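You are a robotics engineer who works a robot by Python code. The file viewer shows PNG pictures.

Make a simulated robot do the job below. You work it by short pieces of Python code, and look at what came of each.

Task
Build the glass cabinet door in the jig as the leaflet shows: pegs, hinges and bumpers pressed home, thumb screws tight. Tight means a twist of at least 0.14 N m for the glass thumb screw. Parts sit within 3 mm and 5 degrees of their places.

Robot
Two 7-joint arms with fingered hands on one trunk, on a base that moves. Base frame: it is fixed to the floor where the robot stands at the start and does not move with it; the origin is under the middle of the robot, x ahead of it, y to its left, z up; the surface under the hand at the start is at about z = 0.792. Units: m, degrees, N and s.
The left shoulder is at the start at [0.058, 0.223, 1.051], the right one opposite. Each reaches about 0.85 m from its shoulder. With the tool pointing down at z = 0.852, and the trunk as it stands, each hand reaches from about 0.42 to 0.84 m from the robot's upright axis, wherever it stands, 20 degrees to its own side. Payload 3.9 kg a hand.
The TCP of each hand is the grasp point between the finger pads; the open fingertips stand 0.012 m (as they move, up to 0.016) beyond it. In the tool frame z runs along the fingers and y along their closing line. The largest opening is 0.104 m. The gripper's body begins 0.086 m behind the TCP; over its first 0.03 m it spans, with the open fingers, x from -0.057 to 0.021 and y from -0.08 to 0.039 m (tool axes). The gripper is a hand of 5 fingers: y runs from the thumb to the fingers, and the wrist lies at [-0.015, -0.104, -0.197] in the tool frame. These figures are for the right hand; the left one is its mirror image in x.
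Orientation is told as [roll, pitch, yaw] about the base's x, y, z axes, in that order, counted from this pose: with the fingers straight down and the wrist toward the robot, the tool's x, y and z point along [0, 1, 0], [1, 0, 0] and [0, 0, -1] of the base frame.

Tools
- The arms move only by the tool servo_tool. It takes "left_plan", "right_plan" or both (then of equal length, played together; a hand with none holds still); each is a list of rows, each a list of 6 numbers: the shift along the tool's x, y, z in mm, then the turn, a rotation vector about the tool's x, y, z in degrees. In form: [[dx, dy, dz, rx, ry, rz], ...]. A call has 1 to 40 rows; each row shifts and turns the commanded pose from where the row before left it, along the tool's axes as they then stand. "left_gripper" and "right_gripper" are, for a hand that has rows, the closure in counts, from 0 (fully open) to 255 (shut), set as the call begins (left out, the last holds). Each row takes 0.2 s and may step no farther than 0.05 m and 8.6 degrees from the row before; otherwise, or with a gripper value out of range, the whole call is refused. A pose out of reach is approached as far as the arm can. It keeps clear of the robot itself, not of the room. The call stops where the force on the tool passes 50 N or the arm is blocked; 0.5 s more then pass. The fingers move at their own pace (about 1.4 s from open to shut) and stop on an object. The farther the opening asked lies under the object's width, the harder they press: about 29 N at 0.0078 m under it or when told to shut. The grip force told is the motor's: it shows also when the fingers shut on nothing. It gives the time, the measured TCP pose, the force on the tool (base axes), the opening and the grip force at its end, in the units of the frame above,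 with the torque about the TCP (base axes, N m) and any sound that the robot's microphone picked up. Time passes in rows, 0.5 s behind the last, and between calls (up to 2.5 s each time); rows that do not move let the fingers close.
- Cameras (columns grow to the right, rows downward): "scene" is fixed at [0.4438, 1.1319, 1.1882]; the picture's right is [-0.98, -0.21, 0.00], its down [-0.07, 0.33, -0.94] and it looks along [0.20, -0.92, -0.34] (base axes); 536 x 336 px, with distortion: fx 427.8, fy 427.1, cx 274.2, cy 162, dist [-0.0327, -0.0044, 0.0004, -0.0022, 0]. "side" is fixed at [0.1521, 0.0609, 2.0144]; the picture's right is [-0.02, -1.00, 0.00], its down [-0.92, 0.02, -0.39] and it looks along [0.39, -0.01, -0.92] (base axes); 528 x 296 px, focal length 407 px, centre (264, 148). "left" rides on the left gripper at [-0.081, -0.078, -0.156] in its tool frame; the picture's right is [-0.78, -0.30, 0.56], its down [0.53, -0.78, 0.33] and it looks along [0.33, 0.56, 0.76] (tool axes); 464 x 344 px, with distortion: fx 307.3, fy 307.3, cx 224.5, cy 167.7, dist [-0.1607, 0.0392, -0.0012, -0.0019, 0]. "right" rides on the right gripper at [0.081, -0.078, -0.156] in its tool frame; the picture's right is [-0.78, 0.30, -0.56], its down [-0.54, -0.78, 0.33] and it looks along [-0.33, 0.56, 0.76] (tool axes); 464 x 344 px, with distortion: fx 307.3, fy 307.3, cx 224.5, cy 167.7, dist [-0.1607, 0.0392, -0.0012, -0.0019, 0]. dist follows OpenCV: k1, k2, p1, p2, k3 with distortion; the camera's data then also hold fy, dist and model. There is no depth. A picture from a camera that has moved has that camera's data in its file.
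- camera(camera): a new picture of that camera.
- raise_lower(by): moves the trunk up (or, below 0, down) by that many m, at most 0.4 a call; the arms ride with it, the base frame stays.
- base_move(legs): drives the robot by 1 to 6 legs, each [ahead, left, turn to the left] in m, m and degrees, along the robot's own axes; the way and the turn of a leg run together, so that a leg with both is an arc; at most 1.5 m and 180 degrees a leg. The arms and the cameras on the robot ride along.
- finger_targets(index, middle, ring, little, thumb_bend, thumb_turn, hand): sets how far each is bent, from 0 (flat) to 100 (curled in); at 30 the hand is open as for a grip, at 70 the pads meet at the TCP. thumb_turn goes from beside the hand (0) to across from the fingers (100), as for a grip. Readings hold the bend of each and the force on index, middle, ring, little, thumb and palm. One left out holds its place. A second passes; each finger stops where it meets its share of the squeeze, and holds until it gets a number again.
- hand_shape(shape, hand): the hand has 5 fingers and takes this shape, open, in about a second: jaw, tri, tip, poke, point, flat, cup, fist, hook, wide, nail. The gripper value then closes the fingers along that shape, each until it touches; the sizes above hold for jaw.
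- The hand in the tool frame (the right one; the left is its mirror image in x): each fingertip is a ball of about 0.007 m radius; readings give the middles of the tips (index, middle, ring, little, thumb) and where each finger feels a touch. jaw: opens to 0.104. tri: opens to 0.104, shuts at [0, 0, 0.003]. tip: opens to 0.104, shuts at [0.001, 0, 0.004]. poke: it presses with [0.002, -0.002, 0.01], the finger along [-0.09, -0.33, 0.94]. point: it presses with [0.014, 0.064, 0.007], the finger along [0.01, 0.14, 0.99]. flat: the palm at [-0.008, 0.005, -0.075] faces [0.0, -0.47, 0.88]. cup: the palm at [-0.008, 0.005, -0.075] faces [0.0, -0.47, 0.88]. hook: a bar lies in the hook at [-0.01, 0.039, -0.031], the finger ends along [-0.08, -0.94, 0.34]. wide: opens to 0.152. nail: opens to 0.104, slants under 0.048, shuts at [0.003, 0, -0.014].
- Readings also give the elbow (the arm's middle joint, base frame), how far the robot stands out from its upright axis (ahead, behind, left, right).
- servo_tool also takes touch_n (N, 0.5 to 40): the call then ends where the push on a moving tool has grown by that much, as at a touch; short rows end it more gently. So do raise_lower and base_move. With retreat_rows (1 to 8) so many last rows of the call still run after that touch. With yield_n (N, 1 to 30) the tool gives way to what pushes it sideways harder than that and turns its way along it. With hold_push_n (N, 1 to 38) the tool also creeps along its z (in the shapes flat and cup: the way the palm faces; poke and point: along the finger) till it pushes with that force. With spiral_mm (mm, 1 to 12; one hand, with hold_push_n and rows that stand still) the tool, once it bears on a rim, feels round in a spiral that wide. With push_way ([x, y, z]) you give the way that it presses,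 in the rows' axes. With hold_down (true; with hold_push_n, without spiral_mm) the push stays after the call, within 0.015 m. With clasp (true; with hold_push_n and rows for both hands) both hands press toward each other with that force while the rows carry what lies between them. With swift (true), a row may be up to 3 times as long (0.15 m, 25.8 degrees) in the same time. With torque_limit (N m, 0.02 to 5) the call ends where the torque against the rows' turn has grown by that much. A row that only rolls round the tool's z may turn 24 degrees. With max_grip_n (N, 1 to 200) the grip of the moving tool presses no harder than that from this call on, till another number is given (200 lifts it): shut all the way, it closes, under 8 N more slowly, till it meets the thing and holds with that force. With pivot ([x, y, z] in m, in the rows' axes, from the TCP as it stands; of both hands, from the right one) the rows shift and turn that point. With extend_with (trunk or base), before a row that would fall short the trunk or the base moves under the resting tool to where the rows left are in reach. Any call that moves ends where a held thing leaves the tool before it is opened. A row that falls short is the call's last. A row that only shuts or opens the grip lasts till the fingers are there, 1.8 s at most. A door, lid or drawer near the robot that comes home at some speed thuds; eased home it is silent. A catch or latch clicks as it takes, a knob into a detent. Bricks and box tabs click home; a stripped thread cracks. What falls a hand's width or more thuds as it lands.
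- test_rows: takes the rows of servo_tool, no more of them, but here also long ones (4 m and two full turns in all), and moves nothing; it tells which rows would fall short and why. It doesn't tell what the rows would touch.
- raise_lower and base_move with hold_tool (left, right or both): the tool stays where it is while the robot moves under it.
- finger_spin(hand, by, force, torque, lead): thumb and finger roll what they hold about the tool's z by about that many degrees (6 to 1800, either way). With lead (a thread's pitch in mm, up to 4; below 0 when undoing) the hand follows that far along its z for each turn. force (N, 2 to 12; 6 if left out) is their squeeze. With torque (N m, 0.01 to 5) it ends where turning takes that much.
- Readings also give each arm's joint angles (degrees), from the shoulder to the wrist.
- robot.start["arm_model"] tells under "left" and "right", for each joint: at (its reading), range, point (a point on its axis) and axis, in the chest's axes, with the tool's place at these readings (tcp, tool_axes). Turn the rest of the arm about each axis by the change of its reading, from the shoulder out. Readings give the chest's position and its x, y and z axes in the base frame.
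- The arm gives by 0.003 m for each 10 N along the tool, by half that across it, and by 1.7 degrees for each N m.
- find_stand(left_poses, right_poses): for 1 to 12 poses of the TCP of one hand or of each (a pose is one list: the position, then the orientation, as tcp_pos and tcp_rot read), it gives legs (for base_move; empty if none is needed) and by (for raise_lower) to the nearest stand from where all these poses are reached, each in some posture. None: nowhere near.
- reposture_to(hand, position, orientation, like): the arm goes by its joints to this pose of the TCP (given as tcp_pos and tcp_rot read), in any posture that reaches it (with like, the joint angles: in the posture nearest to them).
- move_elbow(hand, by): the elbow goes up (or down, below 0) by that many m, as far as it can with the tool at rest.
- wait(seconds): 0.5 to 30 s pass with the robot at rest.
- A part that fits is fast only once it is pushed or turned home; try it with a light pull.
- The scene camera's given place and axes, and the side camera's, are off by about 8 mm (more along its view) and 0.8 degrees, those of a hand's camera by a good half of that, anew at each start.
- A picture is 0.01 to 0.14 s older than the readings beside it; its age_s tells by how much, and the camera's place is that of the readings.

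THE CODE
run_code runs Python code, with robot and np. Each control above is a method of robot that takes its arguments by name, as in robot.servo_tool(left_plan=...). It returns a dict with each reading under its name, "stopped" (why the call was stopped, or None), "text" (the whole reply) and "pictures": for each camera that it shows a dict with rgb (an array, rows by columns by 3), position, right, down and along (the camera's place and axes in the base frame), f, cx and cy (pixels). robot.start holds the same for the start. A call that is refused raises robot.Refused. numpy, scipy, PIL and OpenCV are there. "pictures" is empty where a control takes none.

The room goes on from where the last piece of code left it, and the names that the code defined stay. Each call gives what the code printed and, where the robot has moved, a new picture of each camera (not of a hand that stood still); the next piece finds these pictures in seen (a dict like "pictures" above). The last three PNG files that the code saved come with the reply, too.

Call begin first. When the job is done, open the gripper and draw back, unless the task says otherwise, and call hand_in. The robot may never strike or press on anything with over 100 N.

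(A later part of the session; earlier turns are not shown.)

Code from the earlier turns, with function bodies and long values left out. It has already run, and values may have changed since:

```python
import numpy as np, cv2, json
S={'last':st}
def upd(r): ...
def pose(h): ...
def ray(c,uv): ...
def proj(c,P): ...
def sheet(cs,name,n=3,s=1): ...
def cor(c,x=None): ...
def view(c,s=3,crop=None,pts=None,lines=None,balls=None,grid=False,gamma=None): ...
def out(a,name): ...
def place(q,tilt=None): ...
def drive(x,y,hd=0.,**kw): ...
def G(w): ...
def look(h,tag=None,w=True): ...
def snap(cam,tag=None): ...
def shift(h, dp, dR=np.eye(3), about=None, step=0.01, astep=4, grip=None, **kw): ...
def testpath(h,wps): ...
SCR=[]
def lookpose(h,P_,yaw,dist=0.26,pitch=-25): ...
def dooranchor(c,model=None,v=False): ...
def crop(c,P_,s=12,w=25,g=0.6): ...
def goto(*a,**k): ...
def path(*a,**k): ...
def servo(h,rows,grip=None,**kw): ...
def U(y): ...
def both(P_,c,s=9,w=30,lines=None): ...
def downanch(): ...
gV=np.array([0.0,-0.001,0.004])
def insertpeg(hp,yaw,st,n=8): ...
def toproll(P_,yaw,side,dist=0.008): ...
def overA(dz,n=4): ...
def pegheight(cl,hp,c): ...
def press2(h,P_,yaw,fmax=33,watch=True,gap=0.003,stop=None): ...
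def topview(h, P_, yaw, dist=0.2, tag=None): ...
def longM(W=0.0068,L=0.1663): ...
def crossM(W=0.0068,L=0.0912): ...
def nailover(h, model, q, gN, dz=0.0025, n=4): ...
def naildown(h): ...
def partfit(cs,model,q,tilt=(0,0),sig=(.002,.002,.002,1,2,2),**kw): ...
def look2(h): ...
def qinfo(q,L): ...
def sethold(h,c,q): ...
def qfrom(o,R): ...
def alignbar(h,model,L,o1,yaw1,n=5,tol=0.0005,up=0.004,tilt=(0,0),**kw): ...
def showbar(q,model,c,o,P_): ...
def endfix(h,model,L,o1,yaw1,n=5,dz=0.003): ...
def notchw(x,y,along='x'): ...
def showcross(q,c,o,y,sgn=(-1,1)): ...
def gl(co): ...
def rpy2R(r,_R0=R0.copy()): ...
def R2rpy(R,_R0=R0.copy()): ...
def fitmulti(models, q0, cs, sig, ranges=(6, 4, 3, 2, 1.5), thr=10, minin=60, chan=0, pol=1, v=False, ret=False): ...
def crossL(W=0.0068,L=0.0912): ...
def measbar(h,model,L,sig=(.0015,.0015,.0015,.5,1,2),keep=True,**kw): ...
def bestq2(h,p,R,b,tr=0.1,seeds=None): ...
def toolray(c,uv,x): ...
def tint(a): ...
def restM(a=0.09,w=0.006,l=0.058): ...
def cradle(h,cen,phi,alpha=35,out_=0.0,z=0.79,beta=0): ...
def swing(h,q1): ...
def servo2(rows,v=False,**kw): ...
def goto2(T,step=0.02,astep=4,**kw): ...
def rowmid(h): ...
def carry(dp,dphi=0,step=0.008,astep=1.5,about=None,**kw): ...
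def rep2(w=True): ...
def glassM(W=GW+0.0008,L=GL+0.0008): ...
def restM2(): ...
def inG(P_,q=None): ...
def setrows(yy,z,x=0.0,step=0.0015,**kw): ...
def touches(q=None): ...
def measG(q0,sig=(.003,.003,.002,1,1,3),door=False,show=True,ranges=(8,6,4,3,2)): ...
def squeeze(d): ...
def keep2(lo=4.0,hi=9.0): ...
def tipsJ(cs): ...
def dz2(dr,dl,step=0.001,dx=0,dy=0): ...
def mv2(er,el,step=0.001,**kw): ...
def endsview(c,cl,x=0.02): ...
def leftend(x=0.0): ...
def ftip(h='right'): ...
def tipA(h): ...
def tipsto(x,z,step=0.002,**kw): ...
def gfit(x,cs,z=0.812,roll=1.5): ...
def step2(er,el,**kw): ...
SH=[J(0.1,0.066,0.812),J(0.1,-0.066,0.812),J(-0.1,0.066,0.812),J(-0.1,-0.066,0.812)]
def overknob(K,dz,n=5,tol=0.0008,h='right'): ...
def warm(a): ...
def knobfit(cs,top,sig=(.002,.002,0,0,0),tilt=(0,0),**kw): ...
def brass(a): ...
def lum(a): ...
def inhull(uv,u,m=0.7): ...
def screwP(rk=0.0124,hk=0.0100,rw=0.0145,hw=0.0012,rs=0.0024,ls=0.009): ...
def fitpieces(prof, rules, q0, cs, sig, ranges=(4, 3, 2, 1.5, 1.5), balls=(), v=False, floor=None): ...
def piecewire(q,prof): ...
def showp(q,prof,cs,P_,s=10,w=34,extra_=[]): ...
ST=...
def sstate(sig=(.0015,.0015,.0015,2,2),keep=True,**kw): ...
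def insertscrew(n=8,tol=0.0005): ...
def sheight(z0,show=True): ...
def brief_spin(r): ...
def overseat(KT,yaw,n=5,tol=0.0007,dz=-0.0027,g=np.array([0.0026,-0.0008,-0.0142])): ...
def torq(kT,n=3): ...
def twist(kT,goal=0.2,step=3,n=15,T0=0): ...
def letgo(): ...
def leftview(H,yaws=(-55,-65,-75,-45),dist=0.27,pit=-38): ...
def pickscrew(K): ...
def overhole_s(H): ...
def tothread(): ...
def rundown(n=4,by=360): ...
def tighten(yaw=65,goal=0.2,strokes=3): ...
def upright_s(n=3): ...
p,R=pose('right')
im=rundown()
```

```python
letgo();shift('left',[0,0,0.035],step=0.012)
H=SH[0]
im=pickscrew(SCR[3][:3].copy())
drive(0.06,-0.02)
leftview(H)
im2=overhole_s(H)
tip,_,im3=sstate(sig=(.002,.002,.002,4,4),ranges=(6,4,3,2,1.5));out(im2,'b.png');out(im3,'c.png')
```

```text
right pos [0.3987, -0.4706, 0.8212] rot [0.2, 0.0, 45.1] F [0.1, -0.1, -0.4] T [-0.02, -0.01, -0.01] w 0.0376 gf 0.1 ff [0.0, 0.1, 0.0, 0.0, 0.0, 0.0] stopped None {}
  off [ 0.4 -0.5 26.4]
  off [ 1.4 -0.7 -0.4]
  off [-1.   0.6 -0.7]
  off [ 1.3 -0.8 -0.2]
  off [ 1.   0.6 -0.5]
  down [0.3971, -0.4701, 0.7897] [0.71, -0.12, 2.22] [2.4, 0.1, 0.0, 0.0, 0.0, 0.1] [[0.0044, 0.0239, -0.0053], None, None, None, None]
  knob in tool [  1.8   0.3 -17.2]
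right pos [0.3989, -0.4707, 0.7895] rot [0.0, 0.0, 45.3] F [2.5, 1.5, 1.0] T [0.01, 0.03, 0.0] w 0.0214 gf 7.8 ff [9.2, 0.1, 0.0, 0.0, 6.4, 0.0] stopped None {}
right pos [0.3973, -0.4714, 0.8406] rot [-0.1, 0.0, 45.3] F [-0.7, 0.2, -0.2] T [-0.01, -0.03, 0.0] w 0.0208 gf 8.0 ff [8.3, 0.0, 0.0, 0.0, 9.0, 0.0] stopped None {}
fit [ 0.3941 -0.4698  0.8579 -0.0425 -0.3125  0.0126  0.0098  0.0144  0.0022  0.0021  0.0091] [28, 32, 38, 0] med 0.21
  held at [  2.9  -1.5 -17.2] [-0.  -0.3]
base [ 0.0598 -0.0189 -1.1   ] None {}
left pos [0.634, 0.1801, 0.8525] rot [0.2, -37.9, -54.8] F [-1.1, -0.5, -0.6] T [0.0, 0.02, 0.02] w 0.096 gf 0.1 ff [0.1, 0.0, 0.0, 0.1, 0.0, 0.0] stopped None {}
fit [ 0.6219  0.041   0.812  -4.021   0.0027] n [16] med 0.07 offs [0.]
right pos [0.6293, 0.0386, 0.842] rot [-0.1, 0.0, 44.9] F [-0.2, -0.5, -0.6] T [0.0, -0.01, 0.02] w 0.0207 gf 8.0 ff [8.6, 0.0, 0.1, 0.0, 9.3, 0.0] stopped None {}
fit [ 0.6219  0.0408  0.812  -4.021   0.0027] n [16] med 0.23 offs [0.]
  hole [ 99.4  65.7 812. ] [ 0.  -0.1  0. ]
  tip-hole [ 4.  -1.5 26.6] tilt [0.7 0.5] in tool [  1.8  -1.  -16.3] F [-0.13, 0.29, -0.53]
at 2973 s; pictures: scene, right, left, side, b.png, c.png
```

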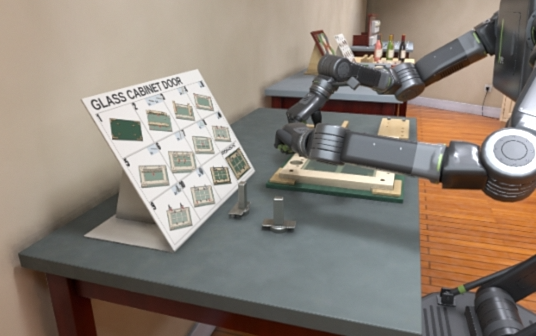

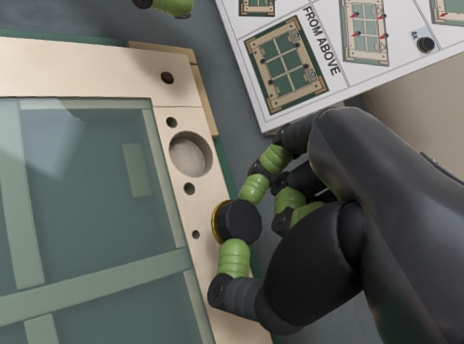

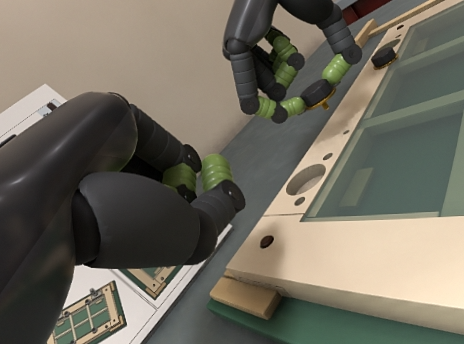

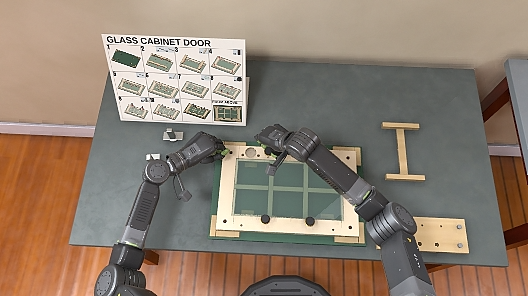

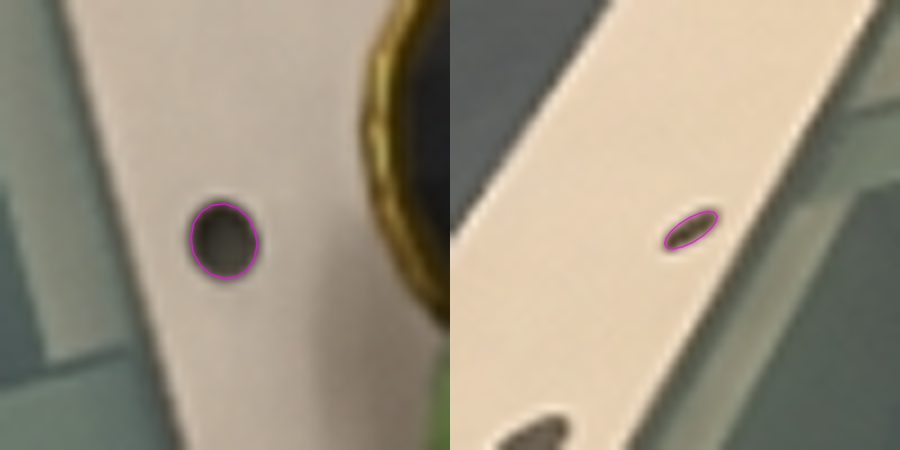

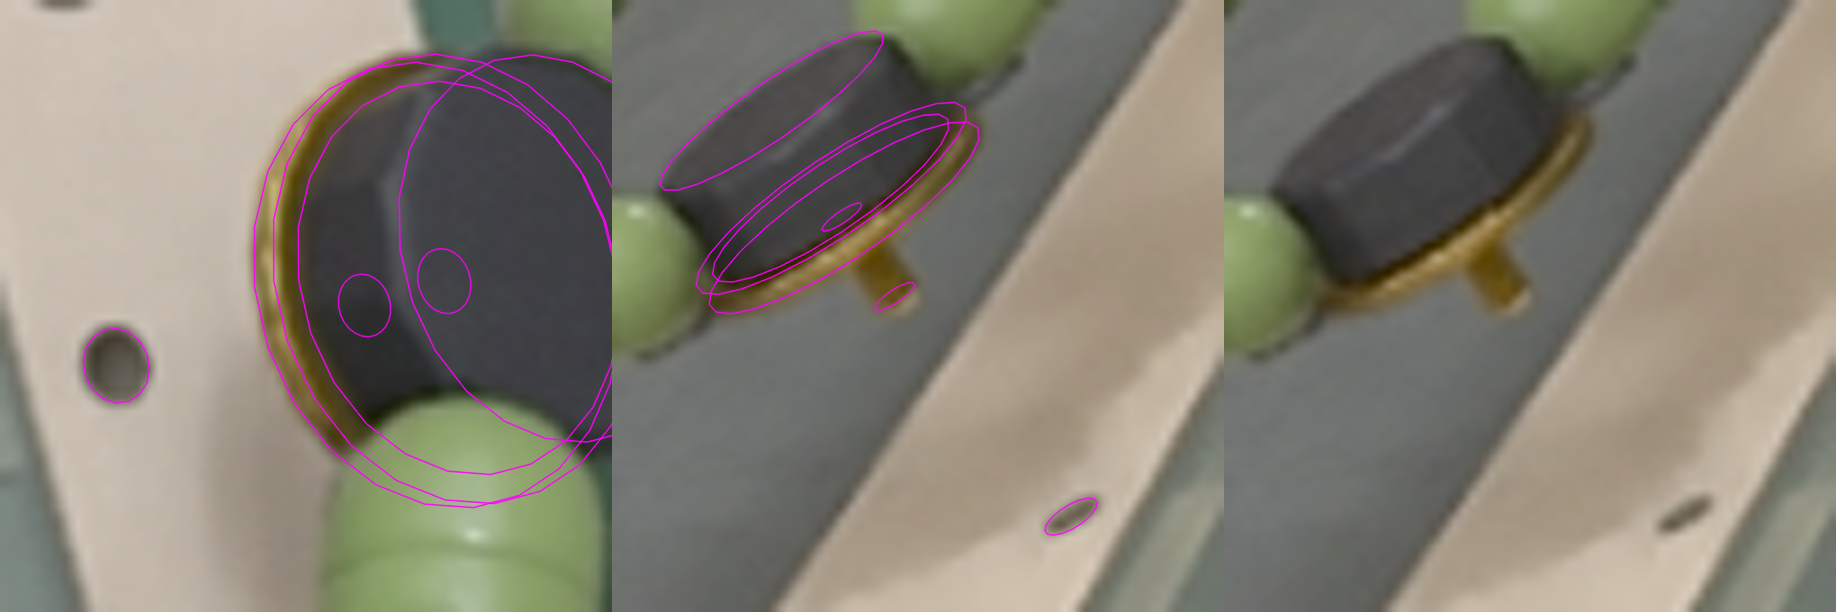

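```python
ST['hp']=ST['hp']+[-0.0002,0.0003,0]
ok,im=insertscrew(10);print(ok)
if not ok: tip,_,im=sstate();ok=(tip-ST['hp'])[2]<-0.0012
if ok:
    upright_s();dz_,im=tothread()
    if dz_<-0.0045: im=rundown()
out(im,'a.png')
```

```text
tip-hole [ 4.2 -1.9 26.6] tilt [0.7 0.6] in tool [  1.8  -1.  -16.3] F [0.2, -0.27, 0.0]
  tip-hole [-1.7  0.4  1.1] tilt [2.1 0.9] in tool [  1.3  -0.7 -16. ] F [-0.45, 0.04, 2.12]
  tip-hole [-0.6  0.5  1.6] tilt [1.4 0.5] in tool [  1.7  -0.9 -16.1] F [-0.06, 0.14, 0.21]
  tip-hole [-0.6  0.1  1. ] tilt [ 1.3 -0. ] in tool [  1.6  -0.9 -15.9] F [0.19, 0.42, 0.19]
   down: None [0.6, 0.0, -0.8] {}
  tip-hole [-0.1  0.  -4.4] tilt [1.1 0. ] in tool [  1.6  -0.9 -16. ] F [-0.48, 0.06, 0.2]
True
  tip-hole [ 0.2 -0.4 -4.8] tilt [0.9 0.2] in tool [  1.7  -0.9 -16. ] F [0.51, 0.08, -0.48]
  tip-hole [ 0.  -0.2 -5.6] tilt [ 0.9 -0.3] in tool [  1.9  -1.1 -16.2] F [-0.3, -0.84, 2.02]
   3007.5 None ['fingers rolled: 358.0', 'strokes: 12'] T [0.01, -0.02, -0.02] F [0.5, -0.3, -0.3]
  gap under washer 2.3 xy [-0.  -0.5] tilt [ 0.2 -0.1] top in tool [  1.9  -0.9 -16.2] F [-0.25, -0.37, -0.2]
   yaw 44.7
   3034.7 None ['fingers rolled: 357.0', 'strokes: 12'] T [0.01, -0.02, -0.03] F [0.5, 0.1, -0.2]
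  gap under washer 1.1 xy [ 0.  -0.5] tilt [ 0.2 -0.1] top in tool [  2.2  -1.1 -16.2] F [0.16, 0.32, 0.2]
   yaw 44.7
   3054.1 the twist at the wrist rose to the torque asked for ['fingers rolled: 284.0', 'strokes: 8', 'stopped: the twist at the wrist rose to the torque asked for'] T [-0.01, -0.01, -0.01] F [0.7, -0.2, 0.1]
  gap under washer 0.4 xy [-0.1 -0.6] tilt [0.7 0.1] top in tool [  1.8  -0.8 -15.6] F [-0.04, 0.04, -0.2]
   yaw 44.7
at 3055 s; pictures: scene, right, side, a.png
```

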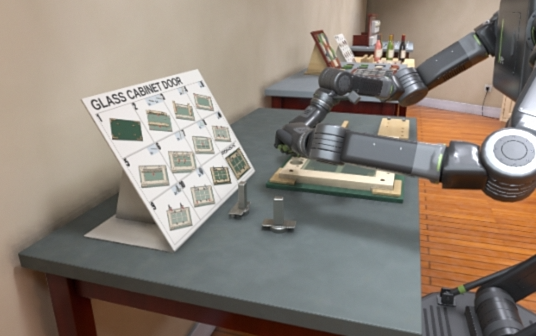

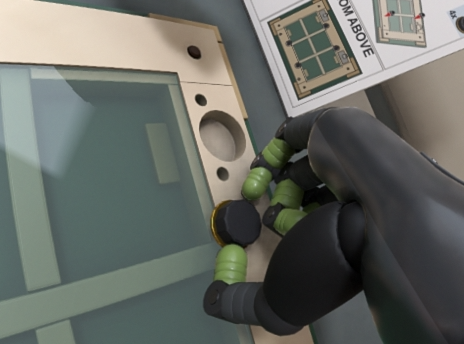

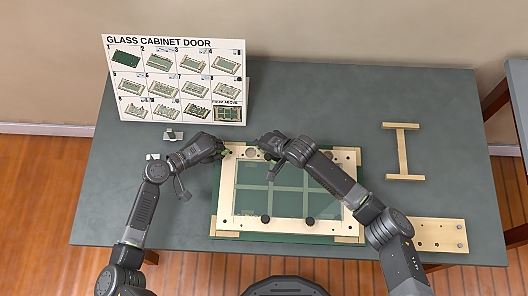

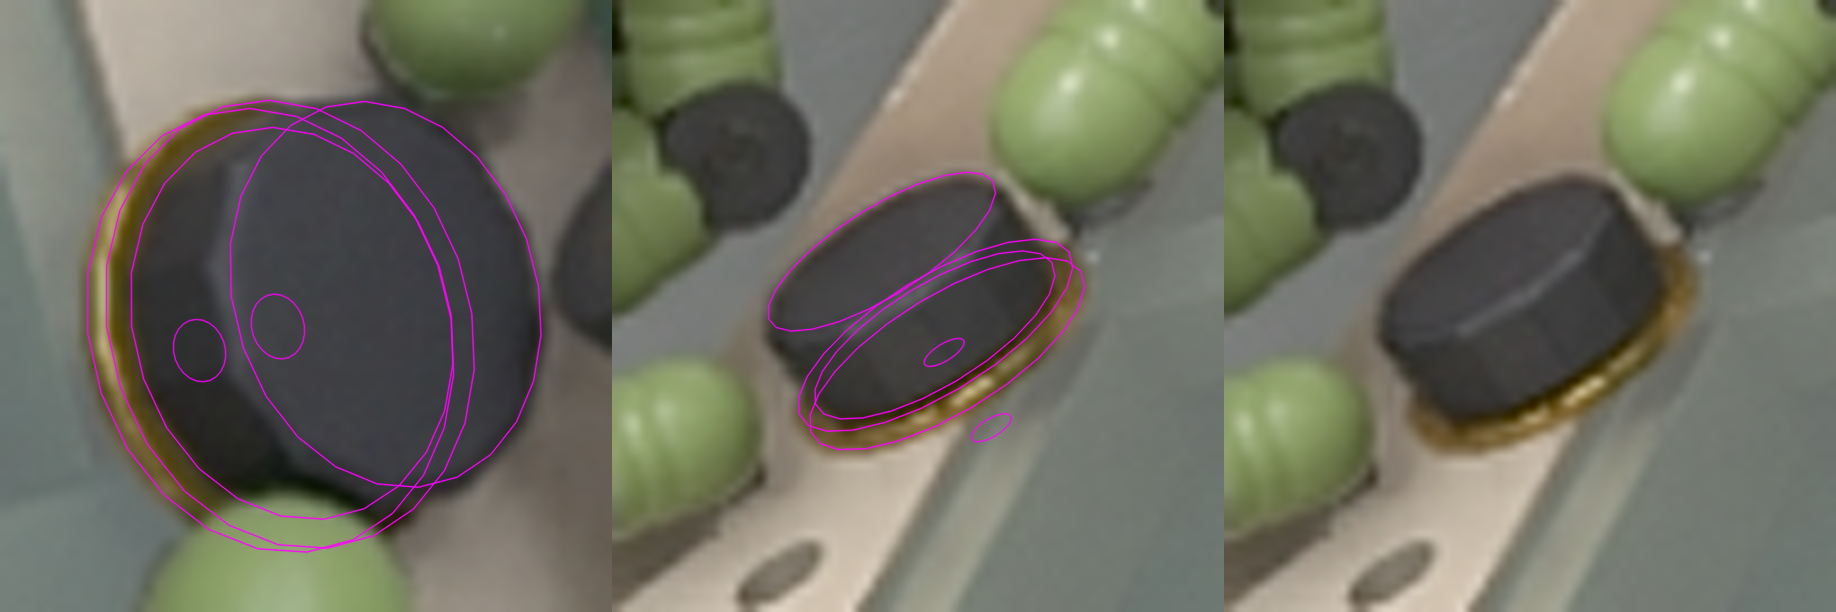

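```python
_tw=twist
def twist(kT,goal=0.2,step=2,n=20,T0=0): return _tw(kT,goal,2,20,T0)
print(tighten(yaw=62,goal=0.2))
c=look('right');out(both(ST['q'][:3],c,9,36),'a.png')
```

```text
off [-0.5  2.8 15.2] [-0.13, -0.37, -0.35]
  off [ 0.1 -0.9 -0. ] [0.0, -0.08, -0.21]
   yaw 60.5 T 0.191 [ 2.4 -3.3  2.2] 20.5 21.4 0.0197 
   yaw 58.5 T 0.201 [ 2.2 -2.5  2.8] 20.6 20.5 0.0197 
   touch [[0.0067, 0.014, -0.0053], None, None, None, [0.0038, -0.014, -0.0102]]
   holds 0.203 [ 2.  -2.4  2.5]
True
at 3073 s; pictures: scene, right, side, a.png
```

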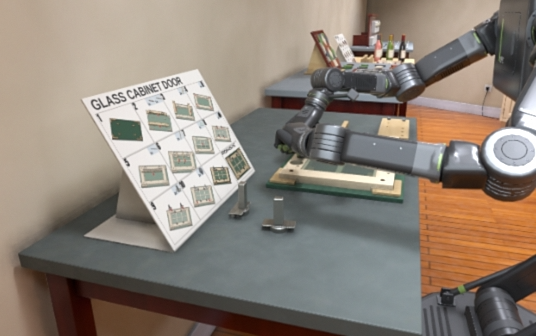

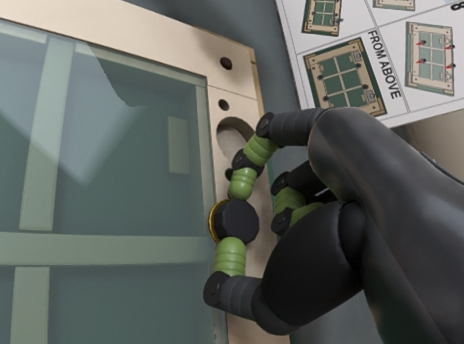

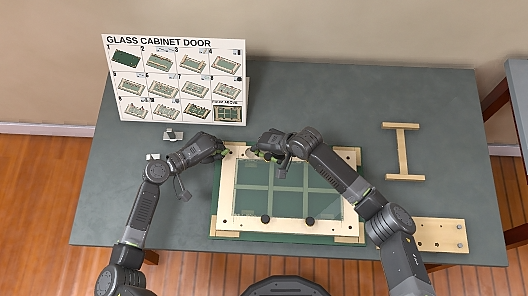

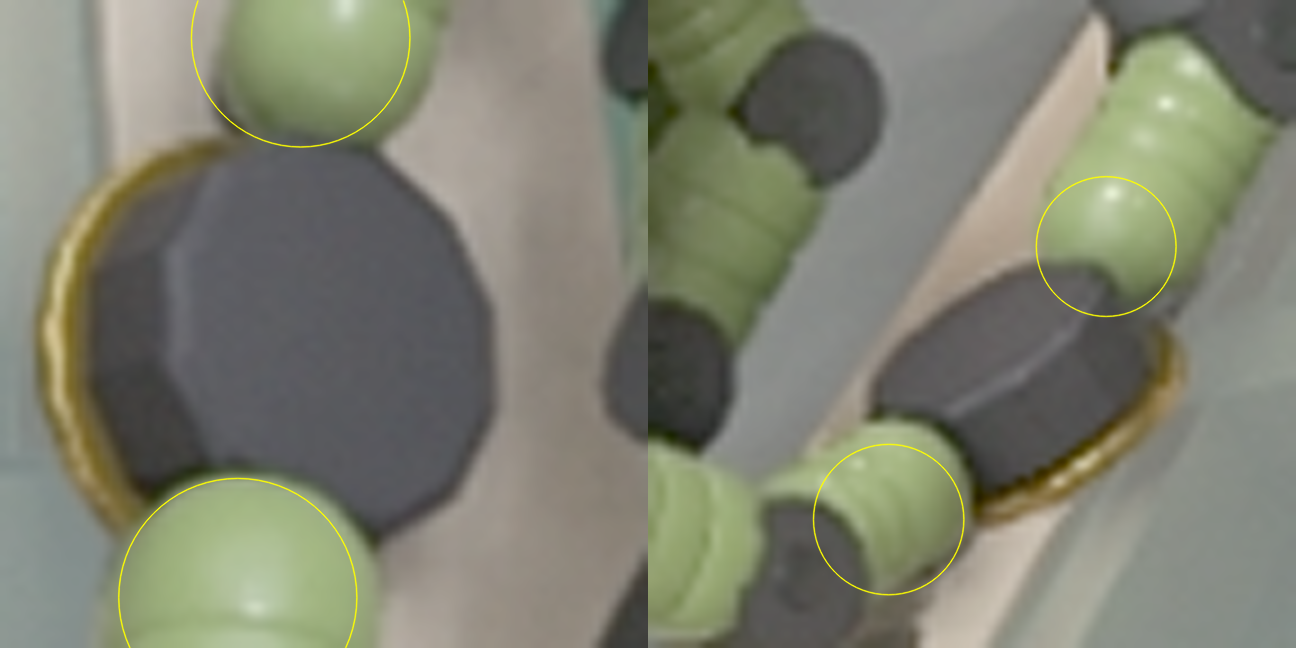

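```python
c=look('right');dooranchor(c);kT=c['tR'].T@(np.r_[ST['q'][:2],0.8245]-c['tp'])
_tw(kT,0.22,2,4,0);T,F=torq(kT,6);print('holds',T,S['last']['right_touch'])
letgo()
shift('left',[0,0,0.06],step=0.015)
goto('right',[0.52,-0.15,0.92],[0,0,45],v=False)
HA,HB=np.array([0.618,0.403,0.80]),np.array([0.715,0.358,0.80])
for P_,yaw,dist,pit in((HA,-20,0.24,-10),(HA,-75,0.24,-15),(HA,30,0.24,-20),(HB,-20,0.24,-10),(HB,-75,0.24,-15)):
    p,R=lookpose('left',P_,yaw,dist,pit);print(p.round(3),testpath('left',[(p,R)])[:70])
```

```text
yaw 56.5 T 0.224 [ 0.7 -1.5  2.7] 20.1 20.1 0.0199 
holds 0.21087297253310897 [[0.0064, 0.014, -0.0062], None, None, None, [0.0031, -0.0138, -0.0094]]
[0.595 0.504 0.859] every row is in reach
left fingertips at the last pose, as now bent (b
[0.686 0.485 0.853] left hand would fall short: row 5, 6, 7, 8 (row 5: the arm is stretche
[0.518 0.445 0.848] every row is in reach
left fingertips at the last pose, as now bent (b
[0.692 0.459 0.859] every row is in reach
left fingertips at the last pose, as now bent (b
[0.783 0.44  0.853] left hand would fall short: row 4, 5, 6, 7 (row 4: the arm is stretche
at 3088 s; pictures: scene, right, left, side
```

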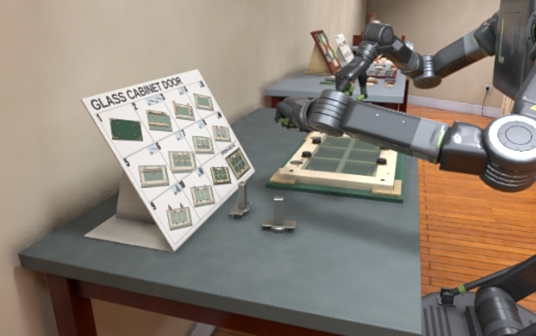

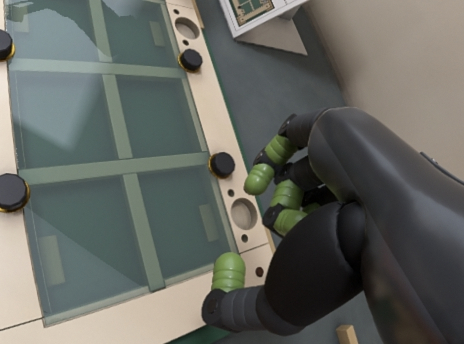

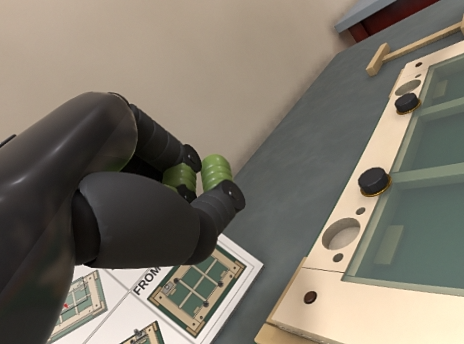

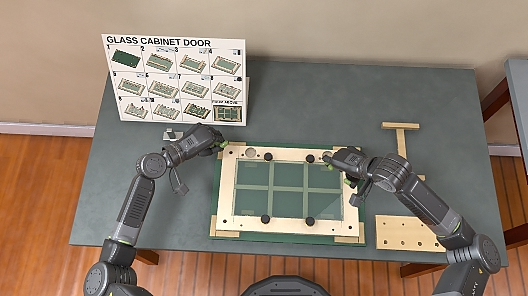

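```python
upd(robot.hand_shape(shape='fist',hand='right'))
goto('left',[0.50,0.20,0.95],[0,-10,-30],v=False);goto('right',[0.48,-0.2,0.95],[0,-5,40],v=False)
drive(0.08,0.28)
HV=[]
for h,P_,yaw,dist,pit in(('left',HA,-20,0.25,-10),('left',HA,-75,0.25,-18),('left',HA,25,0.27,-25)):
    p,R=lookpose(h,P_+[0,0,0.01],yaw,dist,pit);p0=pose(h)[0]
    path(h,[(np.r_[p0[:2],max(p0[2],0.91)],pose(h)[1]),(np.r_[p[:2],0.91],R),(p,R)]);HV.append(look(h))
sheet([crop(c,HA+[0,0,0.015],5,60,0.7) for c in HV],'a.png',3)
```

```text
base [ 0.0816  0.2758 -1.4   ] None {}
left pos [0.5893, 0.5057, 0.8755] rot [0.0, -10.1, -20.2] F [-0.3, -0.3, 0.7] T [-0.01, 0.02, 0.0] w 0.096 gf 0.1 ff [0.1, 0.1, 0.1, 0.0, 0.0, 0.0] stopped None {}
left pos [0.686, 0.4973, 0.8678] rot [-0.3, -18.0, -74.6] F [0.1, -0.4, 0.5] T [-0.03, -0.01, -0.01] w 0.096 gf 0.0 ff [0.0, 0.0, 0.0, 0.1, 0.1, 0.0] stopped None {}
left pos [0.493, 0.4413, 0.869] rot [0.2, -25.1, 24.7] F [0.9, -0.1, 0.4] T [0.02, 0.01, 0.01] w 0.096 gf 0.0 ff [0.0, 0.0, 0.0, 0.1, 0.1, 0.1] stopped None {}
at 3111 s; pictures: scene, right, left, side, a.png
```

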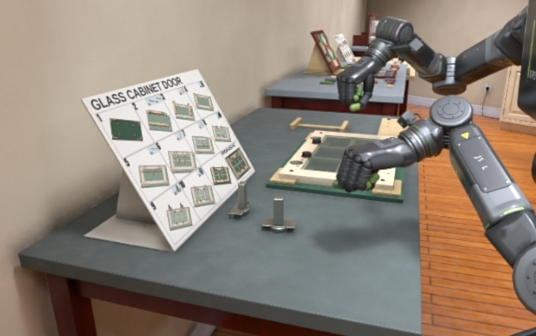

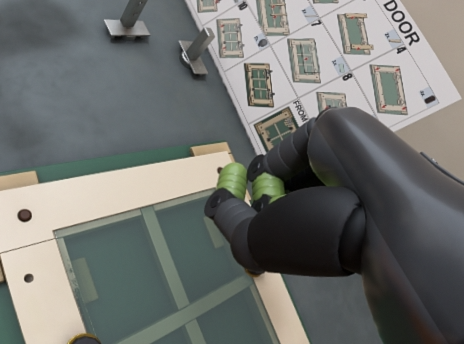

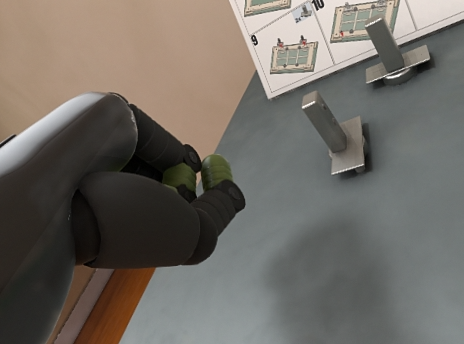

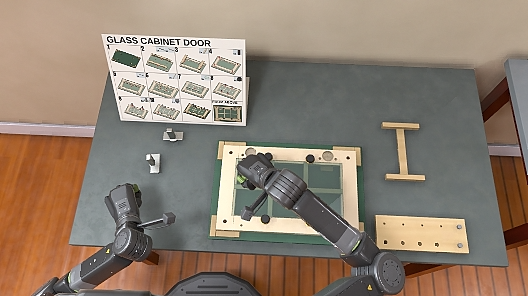

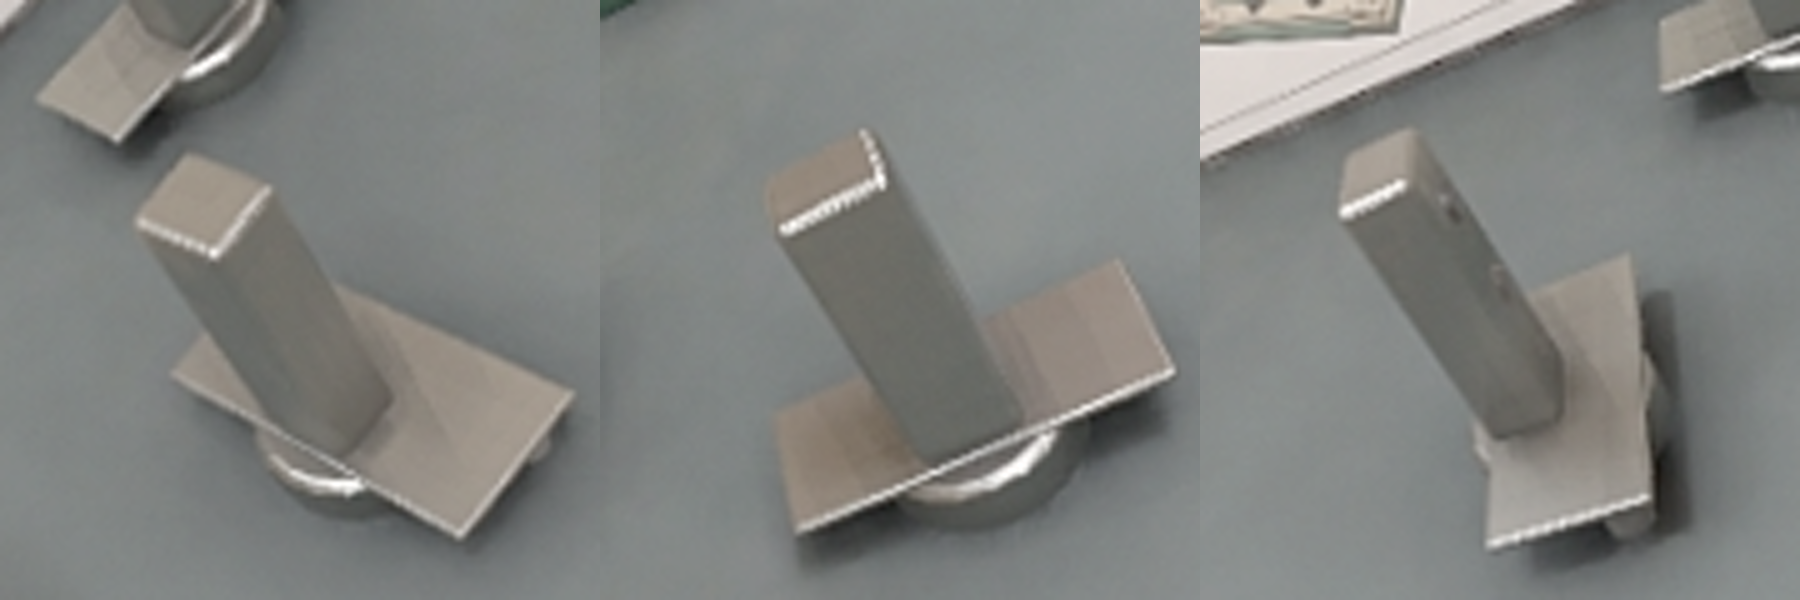

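```python
def cropuv(c,P_,s,w,xy):
    uv=proj(cor(c),P_).astype(int);x0=int(np.clip(uv[0]-w,0,464-2*w));y0=int(np.clip(uv[1]-w,0,344-2*w));return (np.array(xy)+.5)/s-.5+[x0,y0]
def trip(obs):
    A=np.zeros((3,3));b=np.zeros(3)
    for c,uv in obs:
        c=cor(c);d=np.array(ray(c,uv)).ravel();d/=np.linalg.norm(d);M=np.eye(3)-np.outer(d,d);A+=M;b+=M@c['position']
    X=np.linalg.solve(A,b);return X,max(np.linalg.norm(proj(cor(c),X)-uv) for c,uv in obs)
PTS={'pl near bulge':{0:(462,538),1:(575,372),2:(287,548)},'pl far bulge':{0:(172,375),1:(197,533)},'pl near back':{0:(574,395),1:(518,260),2:(450,497)},'pl far back':{1:(173,413),2:(430,254)},
'arm near bulge':{0:(215,256),1:(284,181),2:(142,217)},'arm far bulge':{0:(136,221),1:(183,234),2:(144,156)},'arm near back':{0:(271,188),1:(264,130),2:(207,183)},'arm far back':{0:(190,153),1:(166,181),2:(213,127)}}
XP={}
for k,o_ in PTS.items():
    X,e=trip([(HV[i],cropuv(HV[i],HA+[0,0,0.015],5,60,xy)) for i,xy in o_.items()]);XP[k]=X;print(k,(X*1000).round(1),round(e,1))
```

```text
pl near bulge [585.1 415.1 792.4] 0.6
pl far bulge [648.8 417.9 791.2] 0.1
pl near back [587.  387.2 792.1] 0.8
pl far back [649.6 390.7 792.9] 0.2
arm near bulge [609.2 414.5 847.6] 0.5
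arm far bulge [624.5 415.7 848.3] 1.1
arm near back [609.8 402.6 848.1] 0.9
arm far back [625.4 403.1 848.1] 0.7
at 3111 s; pictures: none, as the robot has not moved
```

```python
HD=dict(px0=-0.0178,px1=0.0098,pl=0.0315,ax0=-0.0037,ax1=0.0086,aw=0.0078,ah=0.056,cr=0.0175,cz=-0.012,dz=-0.0105)
def ring(x,y,z,r,n=24): a=np.linspace(0,2*np.pi,n+1);return np.c_[x+r*np.cos(a),y+r*np.sin(a),np.full(n+1,z)]
def hingewire(q,under=True):
    # origin: cup axis at the plate's top face; +x: the cup's bulge
    d=HD;o,R=place(q,q[4:6]);L=[]
    rect=lambda x0,x1,w,z:np.array([[x0,-w,z],[x1,-w,z],[x1,w,z],[x0,w,z],[x0,-w,z]])
    L+=[rect(d['px0'],d['px1'],d['pl'],0),rect(d['ax0'],d['ax1'],d['aw'],d['ah'])]
    L+=[np.array([[x,y,0],[x,y,d['ah']]]) for x in(d['ax0'],d['ax1']) for y in(-d['aw'],d['aw'])]
    if under: L+=[ring(0,0,d['cz'],d['cr']),ring(0,0,-0.0015,d['cr']),ring(-0.0095,0.025,d['dz'],0.004,12),ring(-0.0095,-0.025,d['dz'],0.004,12)]
    return [o+l@R.T for l in L]
QA=np.array([0.6174,0.4066,0.7921,92.7,0,0])
def cropl(c,P_,s,w,lines,g=0.7):
    uv=proj(cor(c),P_).astype(int);x0=int(np.clip(uv[0]-w,0,464-2*w));y0=int(np.clip(uv[1]-w,0,344-2*w));return view(cor(c),s,(x0,y0,x0+2*w,y0+2*w),gamma=g,lines=lines)
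sheet([cropl(c,HA+[0,0,0.015],5,60,hingewire(QA)) for c in HV],'a.png',3)
cs_=snap('scene');out(view(cs_,12,(220,175,305,240),gamma=0.8),'b.png')
```

```text
at 3111 s; pictures: a.png, b.png
```

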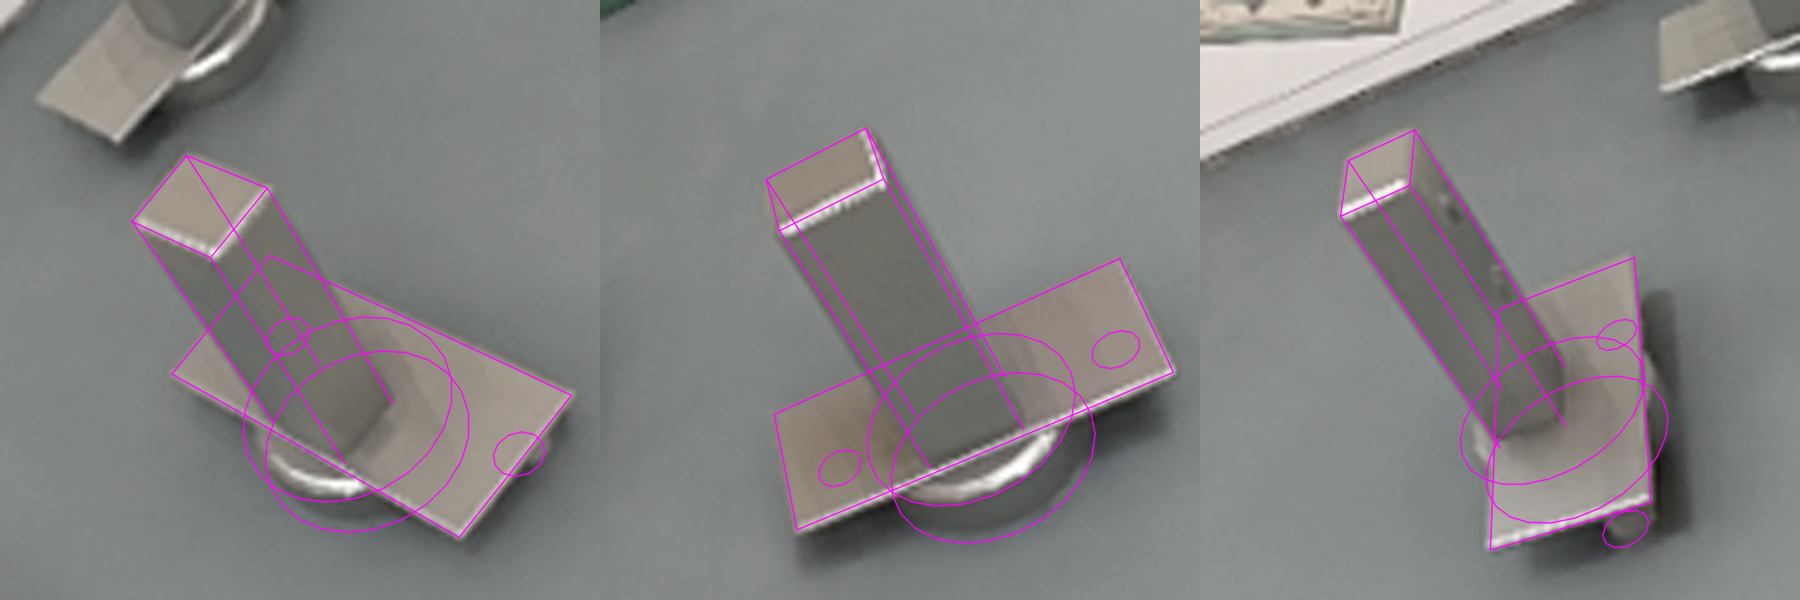

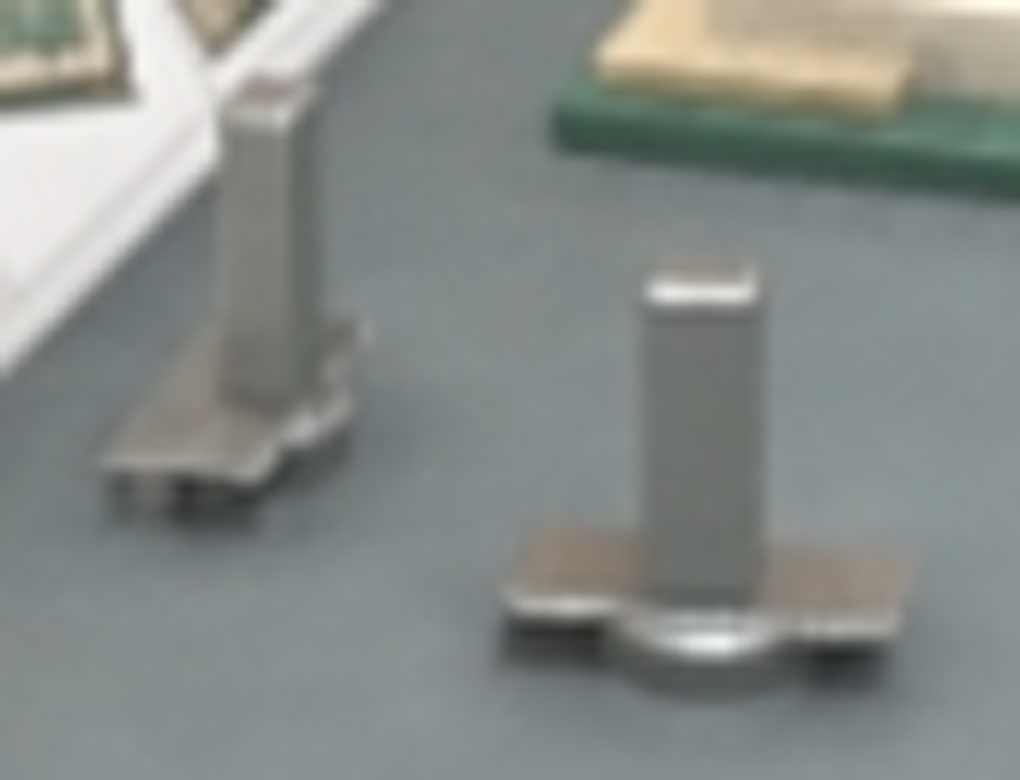

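```python
goto('left',[0.45,0.48,0.95],[0,-10,-20],v=False)
goto('right',[0.50,0.08,0.95],[0,0,80],v=False)
drive(0.09,0.46)
upd(robot.hand_shape(shape='tip',hand='right'));servo('right',[[0]*6]*2,G(0.034),max_grip_n=10)
def armpt(q,below=0.016): o,R=place(q,q[4:6]);return o+R@np.array([(HD['ax0']+HD['ax1'])/2,0,HD['ah']-below])
R=rpy2R([0,0,QA[3]]);p=armpt(QA)-R@gV
print(testpath('right',[(p+[0,0,0.06],R),(p,R),(p+[0,0,0.06],R),(p+[-0.06,-0.1,0.07],rpy2R([0,0,45])),(p+[-0.04,-0.2,0.07],rpy2R([0,0,-4]))]))
path('right',[(p+[0,0,0.06],R),(p+[0,0,0.035],R)])
c=look('right');print(S['last']['right_fingertips'],S['last']['right_joint angles']);out(view(cor(c),2,lines=hingewire(QA),gamma=0.8),'a.png')
```

```text
NOT MOVED left [0.45 0.48 0.95] [  0. -10. -20.] left hand would fall short: row 3, 4, 5, 6 (row 3: joint 4 at its end (1 is at the shoulder); short by 0.015 m and 7.0 degrees; the last pose is in reach with the trunk moved by 0.05 m; with extend_with the robot looks for a place from which the rows are in reach)
left fingertips at the last pose, as now bent (base frame): [[0.434, 0.479, 1.006], [0.438, 0.495, 1.004], [0.439, 0.509, 1.009], [0.443, 0.522, 1.013], [0.457, 0.456, 0.971]]
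Traceback (most recent call last):
  File "code286", line 1, in <module>
    goto('left',[0.45,0.48,0.95],[0,-10,-20],v=False)
    ~~~~^^^^^^^^^^^^^^^^^^^^^^^^^^^^^^^^^^^^^^^^^^^^^
  File "code110", line 5, in goto
    if r is None and not soft: raise Halt('goto refused')
                               ^^^^^^^^^^^^^^^^^^^^^^^^^^
Halt: goto refused
at 3111 s; pictures: scene, side
```

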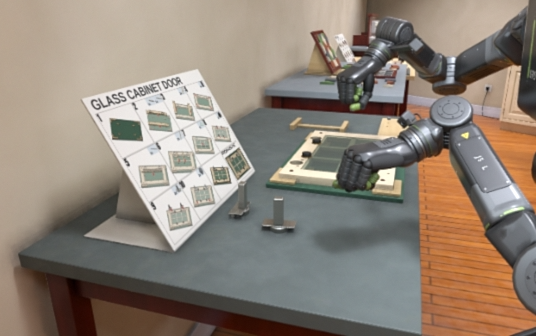

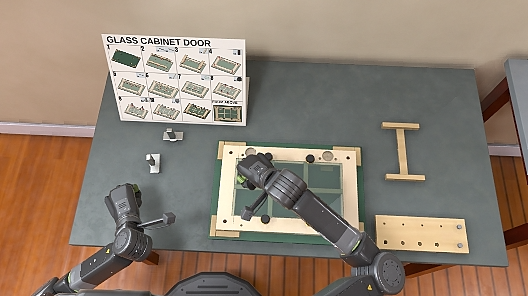

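```python
print(S['last']['left_joint angles'],S['last']['left_elbow'])
path('left',[(np.array([0.53,0.45,0.93]),rpy2R([0,-15,10])),(np.array([0.56,0.50,0.95]),rpy2R([0,-5,-20]))])
goto('right',[0.52,0.08,0.95],[0,0,80],v=False)
drive(0.09,0.46)
upd(robot.hand_shape(shape='tip',hand='right'));servo('right',[[0]*6]*2,G(0.034),max_grip_n=10)
def armpt(q,below=0.016): o,R=place(q,q[4:6]);return o+R@np.array([(HD['ax0']+HD['ax1'])/2,0,HD['ah']-below])
R=rpy2R([0,0,QA[3]]);p=armpt(QA)-R@gV
print(testpath('right',[(p+[0,0,0.06],R),(p,R),(p+[0,0,0.06],R),(p+[-0.03,-0.1,0.07],rpy2R([0,0,45])),(p+[-0.01,-0.2,0.07],rpy2R([0,0,-4]))]))
path('right',[(p+[0,0,0.06],R),(p+[0,0,0.035],R)])
c=look('right');print(S['last']['right_fingertips'],S['last']['right_joint angles']);out(view(cor(c),2,lines=hingewire(QA),gamma=0.8),'a.png')
```

```text
[18.1, 24.6, -48.5, 133.3, -33.4, -104.5, 62.8] [0.205, 0.621, 0.8655]
left pos [0.5599, 0.5, 0.9501] rot [-0.1, -5.1, -19.8] F [-0.2, 0.7, 0.9] T [0.04, 0.01, 0.01] w 0.096 gf 0.0 ff [0.1, 0.0, 0.0, 0.0, 0.0, 0.0] stopped None {}
base [ 0.0918  0.4628 -1.2   ] None {}
every row is in reach
right fingertips at the last pose, as now bent (base frame): [[0.629, 0.208, 0.903], [0.602, 0.201, 0.954], [0.597, 0.185, 0.962], [0.596, 0.174, 0.969], [0.581, 0.211, 0.904]]
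right pos [0.6162, 0.4084, 0.8703] rot [0.0, 0.1, 92.6] F [0.0, 1.2, -0.4] T [0.02, 0.0, -0.05] w 0.0358 gf 0.1 ff [0.0, 0.1, 0.0, 0.0, 0.1, 0.0] stopped None {}
[[0.0, 0.0239, 0.0041], [-0.0091, -0.0043, -0.0458], [-0.025, -0.0066, -0.0556], [-0.0359, -0.0079, -0.0623], [-0.0004, -0.0237, 0.003]] [62.0, 18.5, -49.3, 71.7, 81.8, -83.3, -54.4]
at 3125 s; pictures: scene, right, left, side, a.png
```

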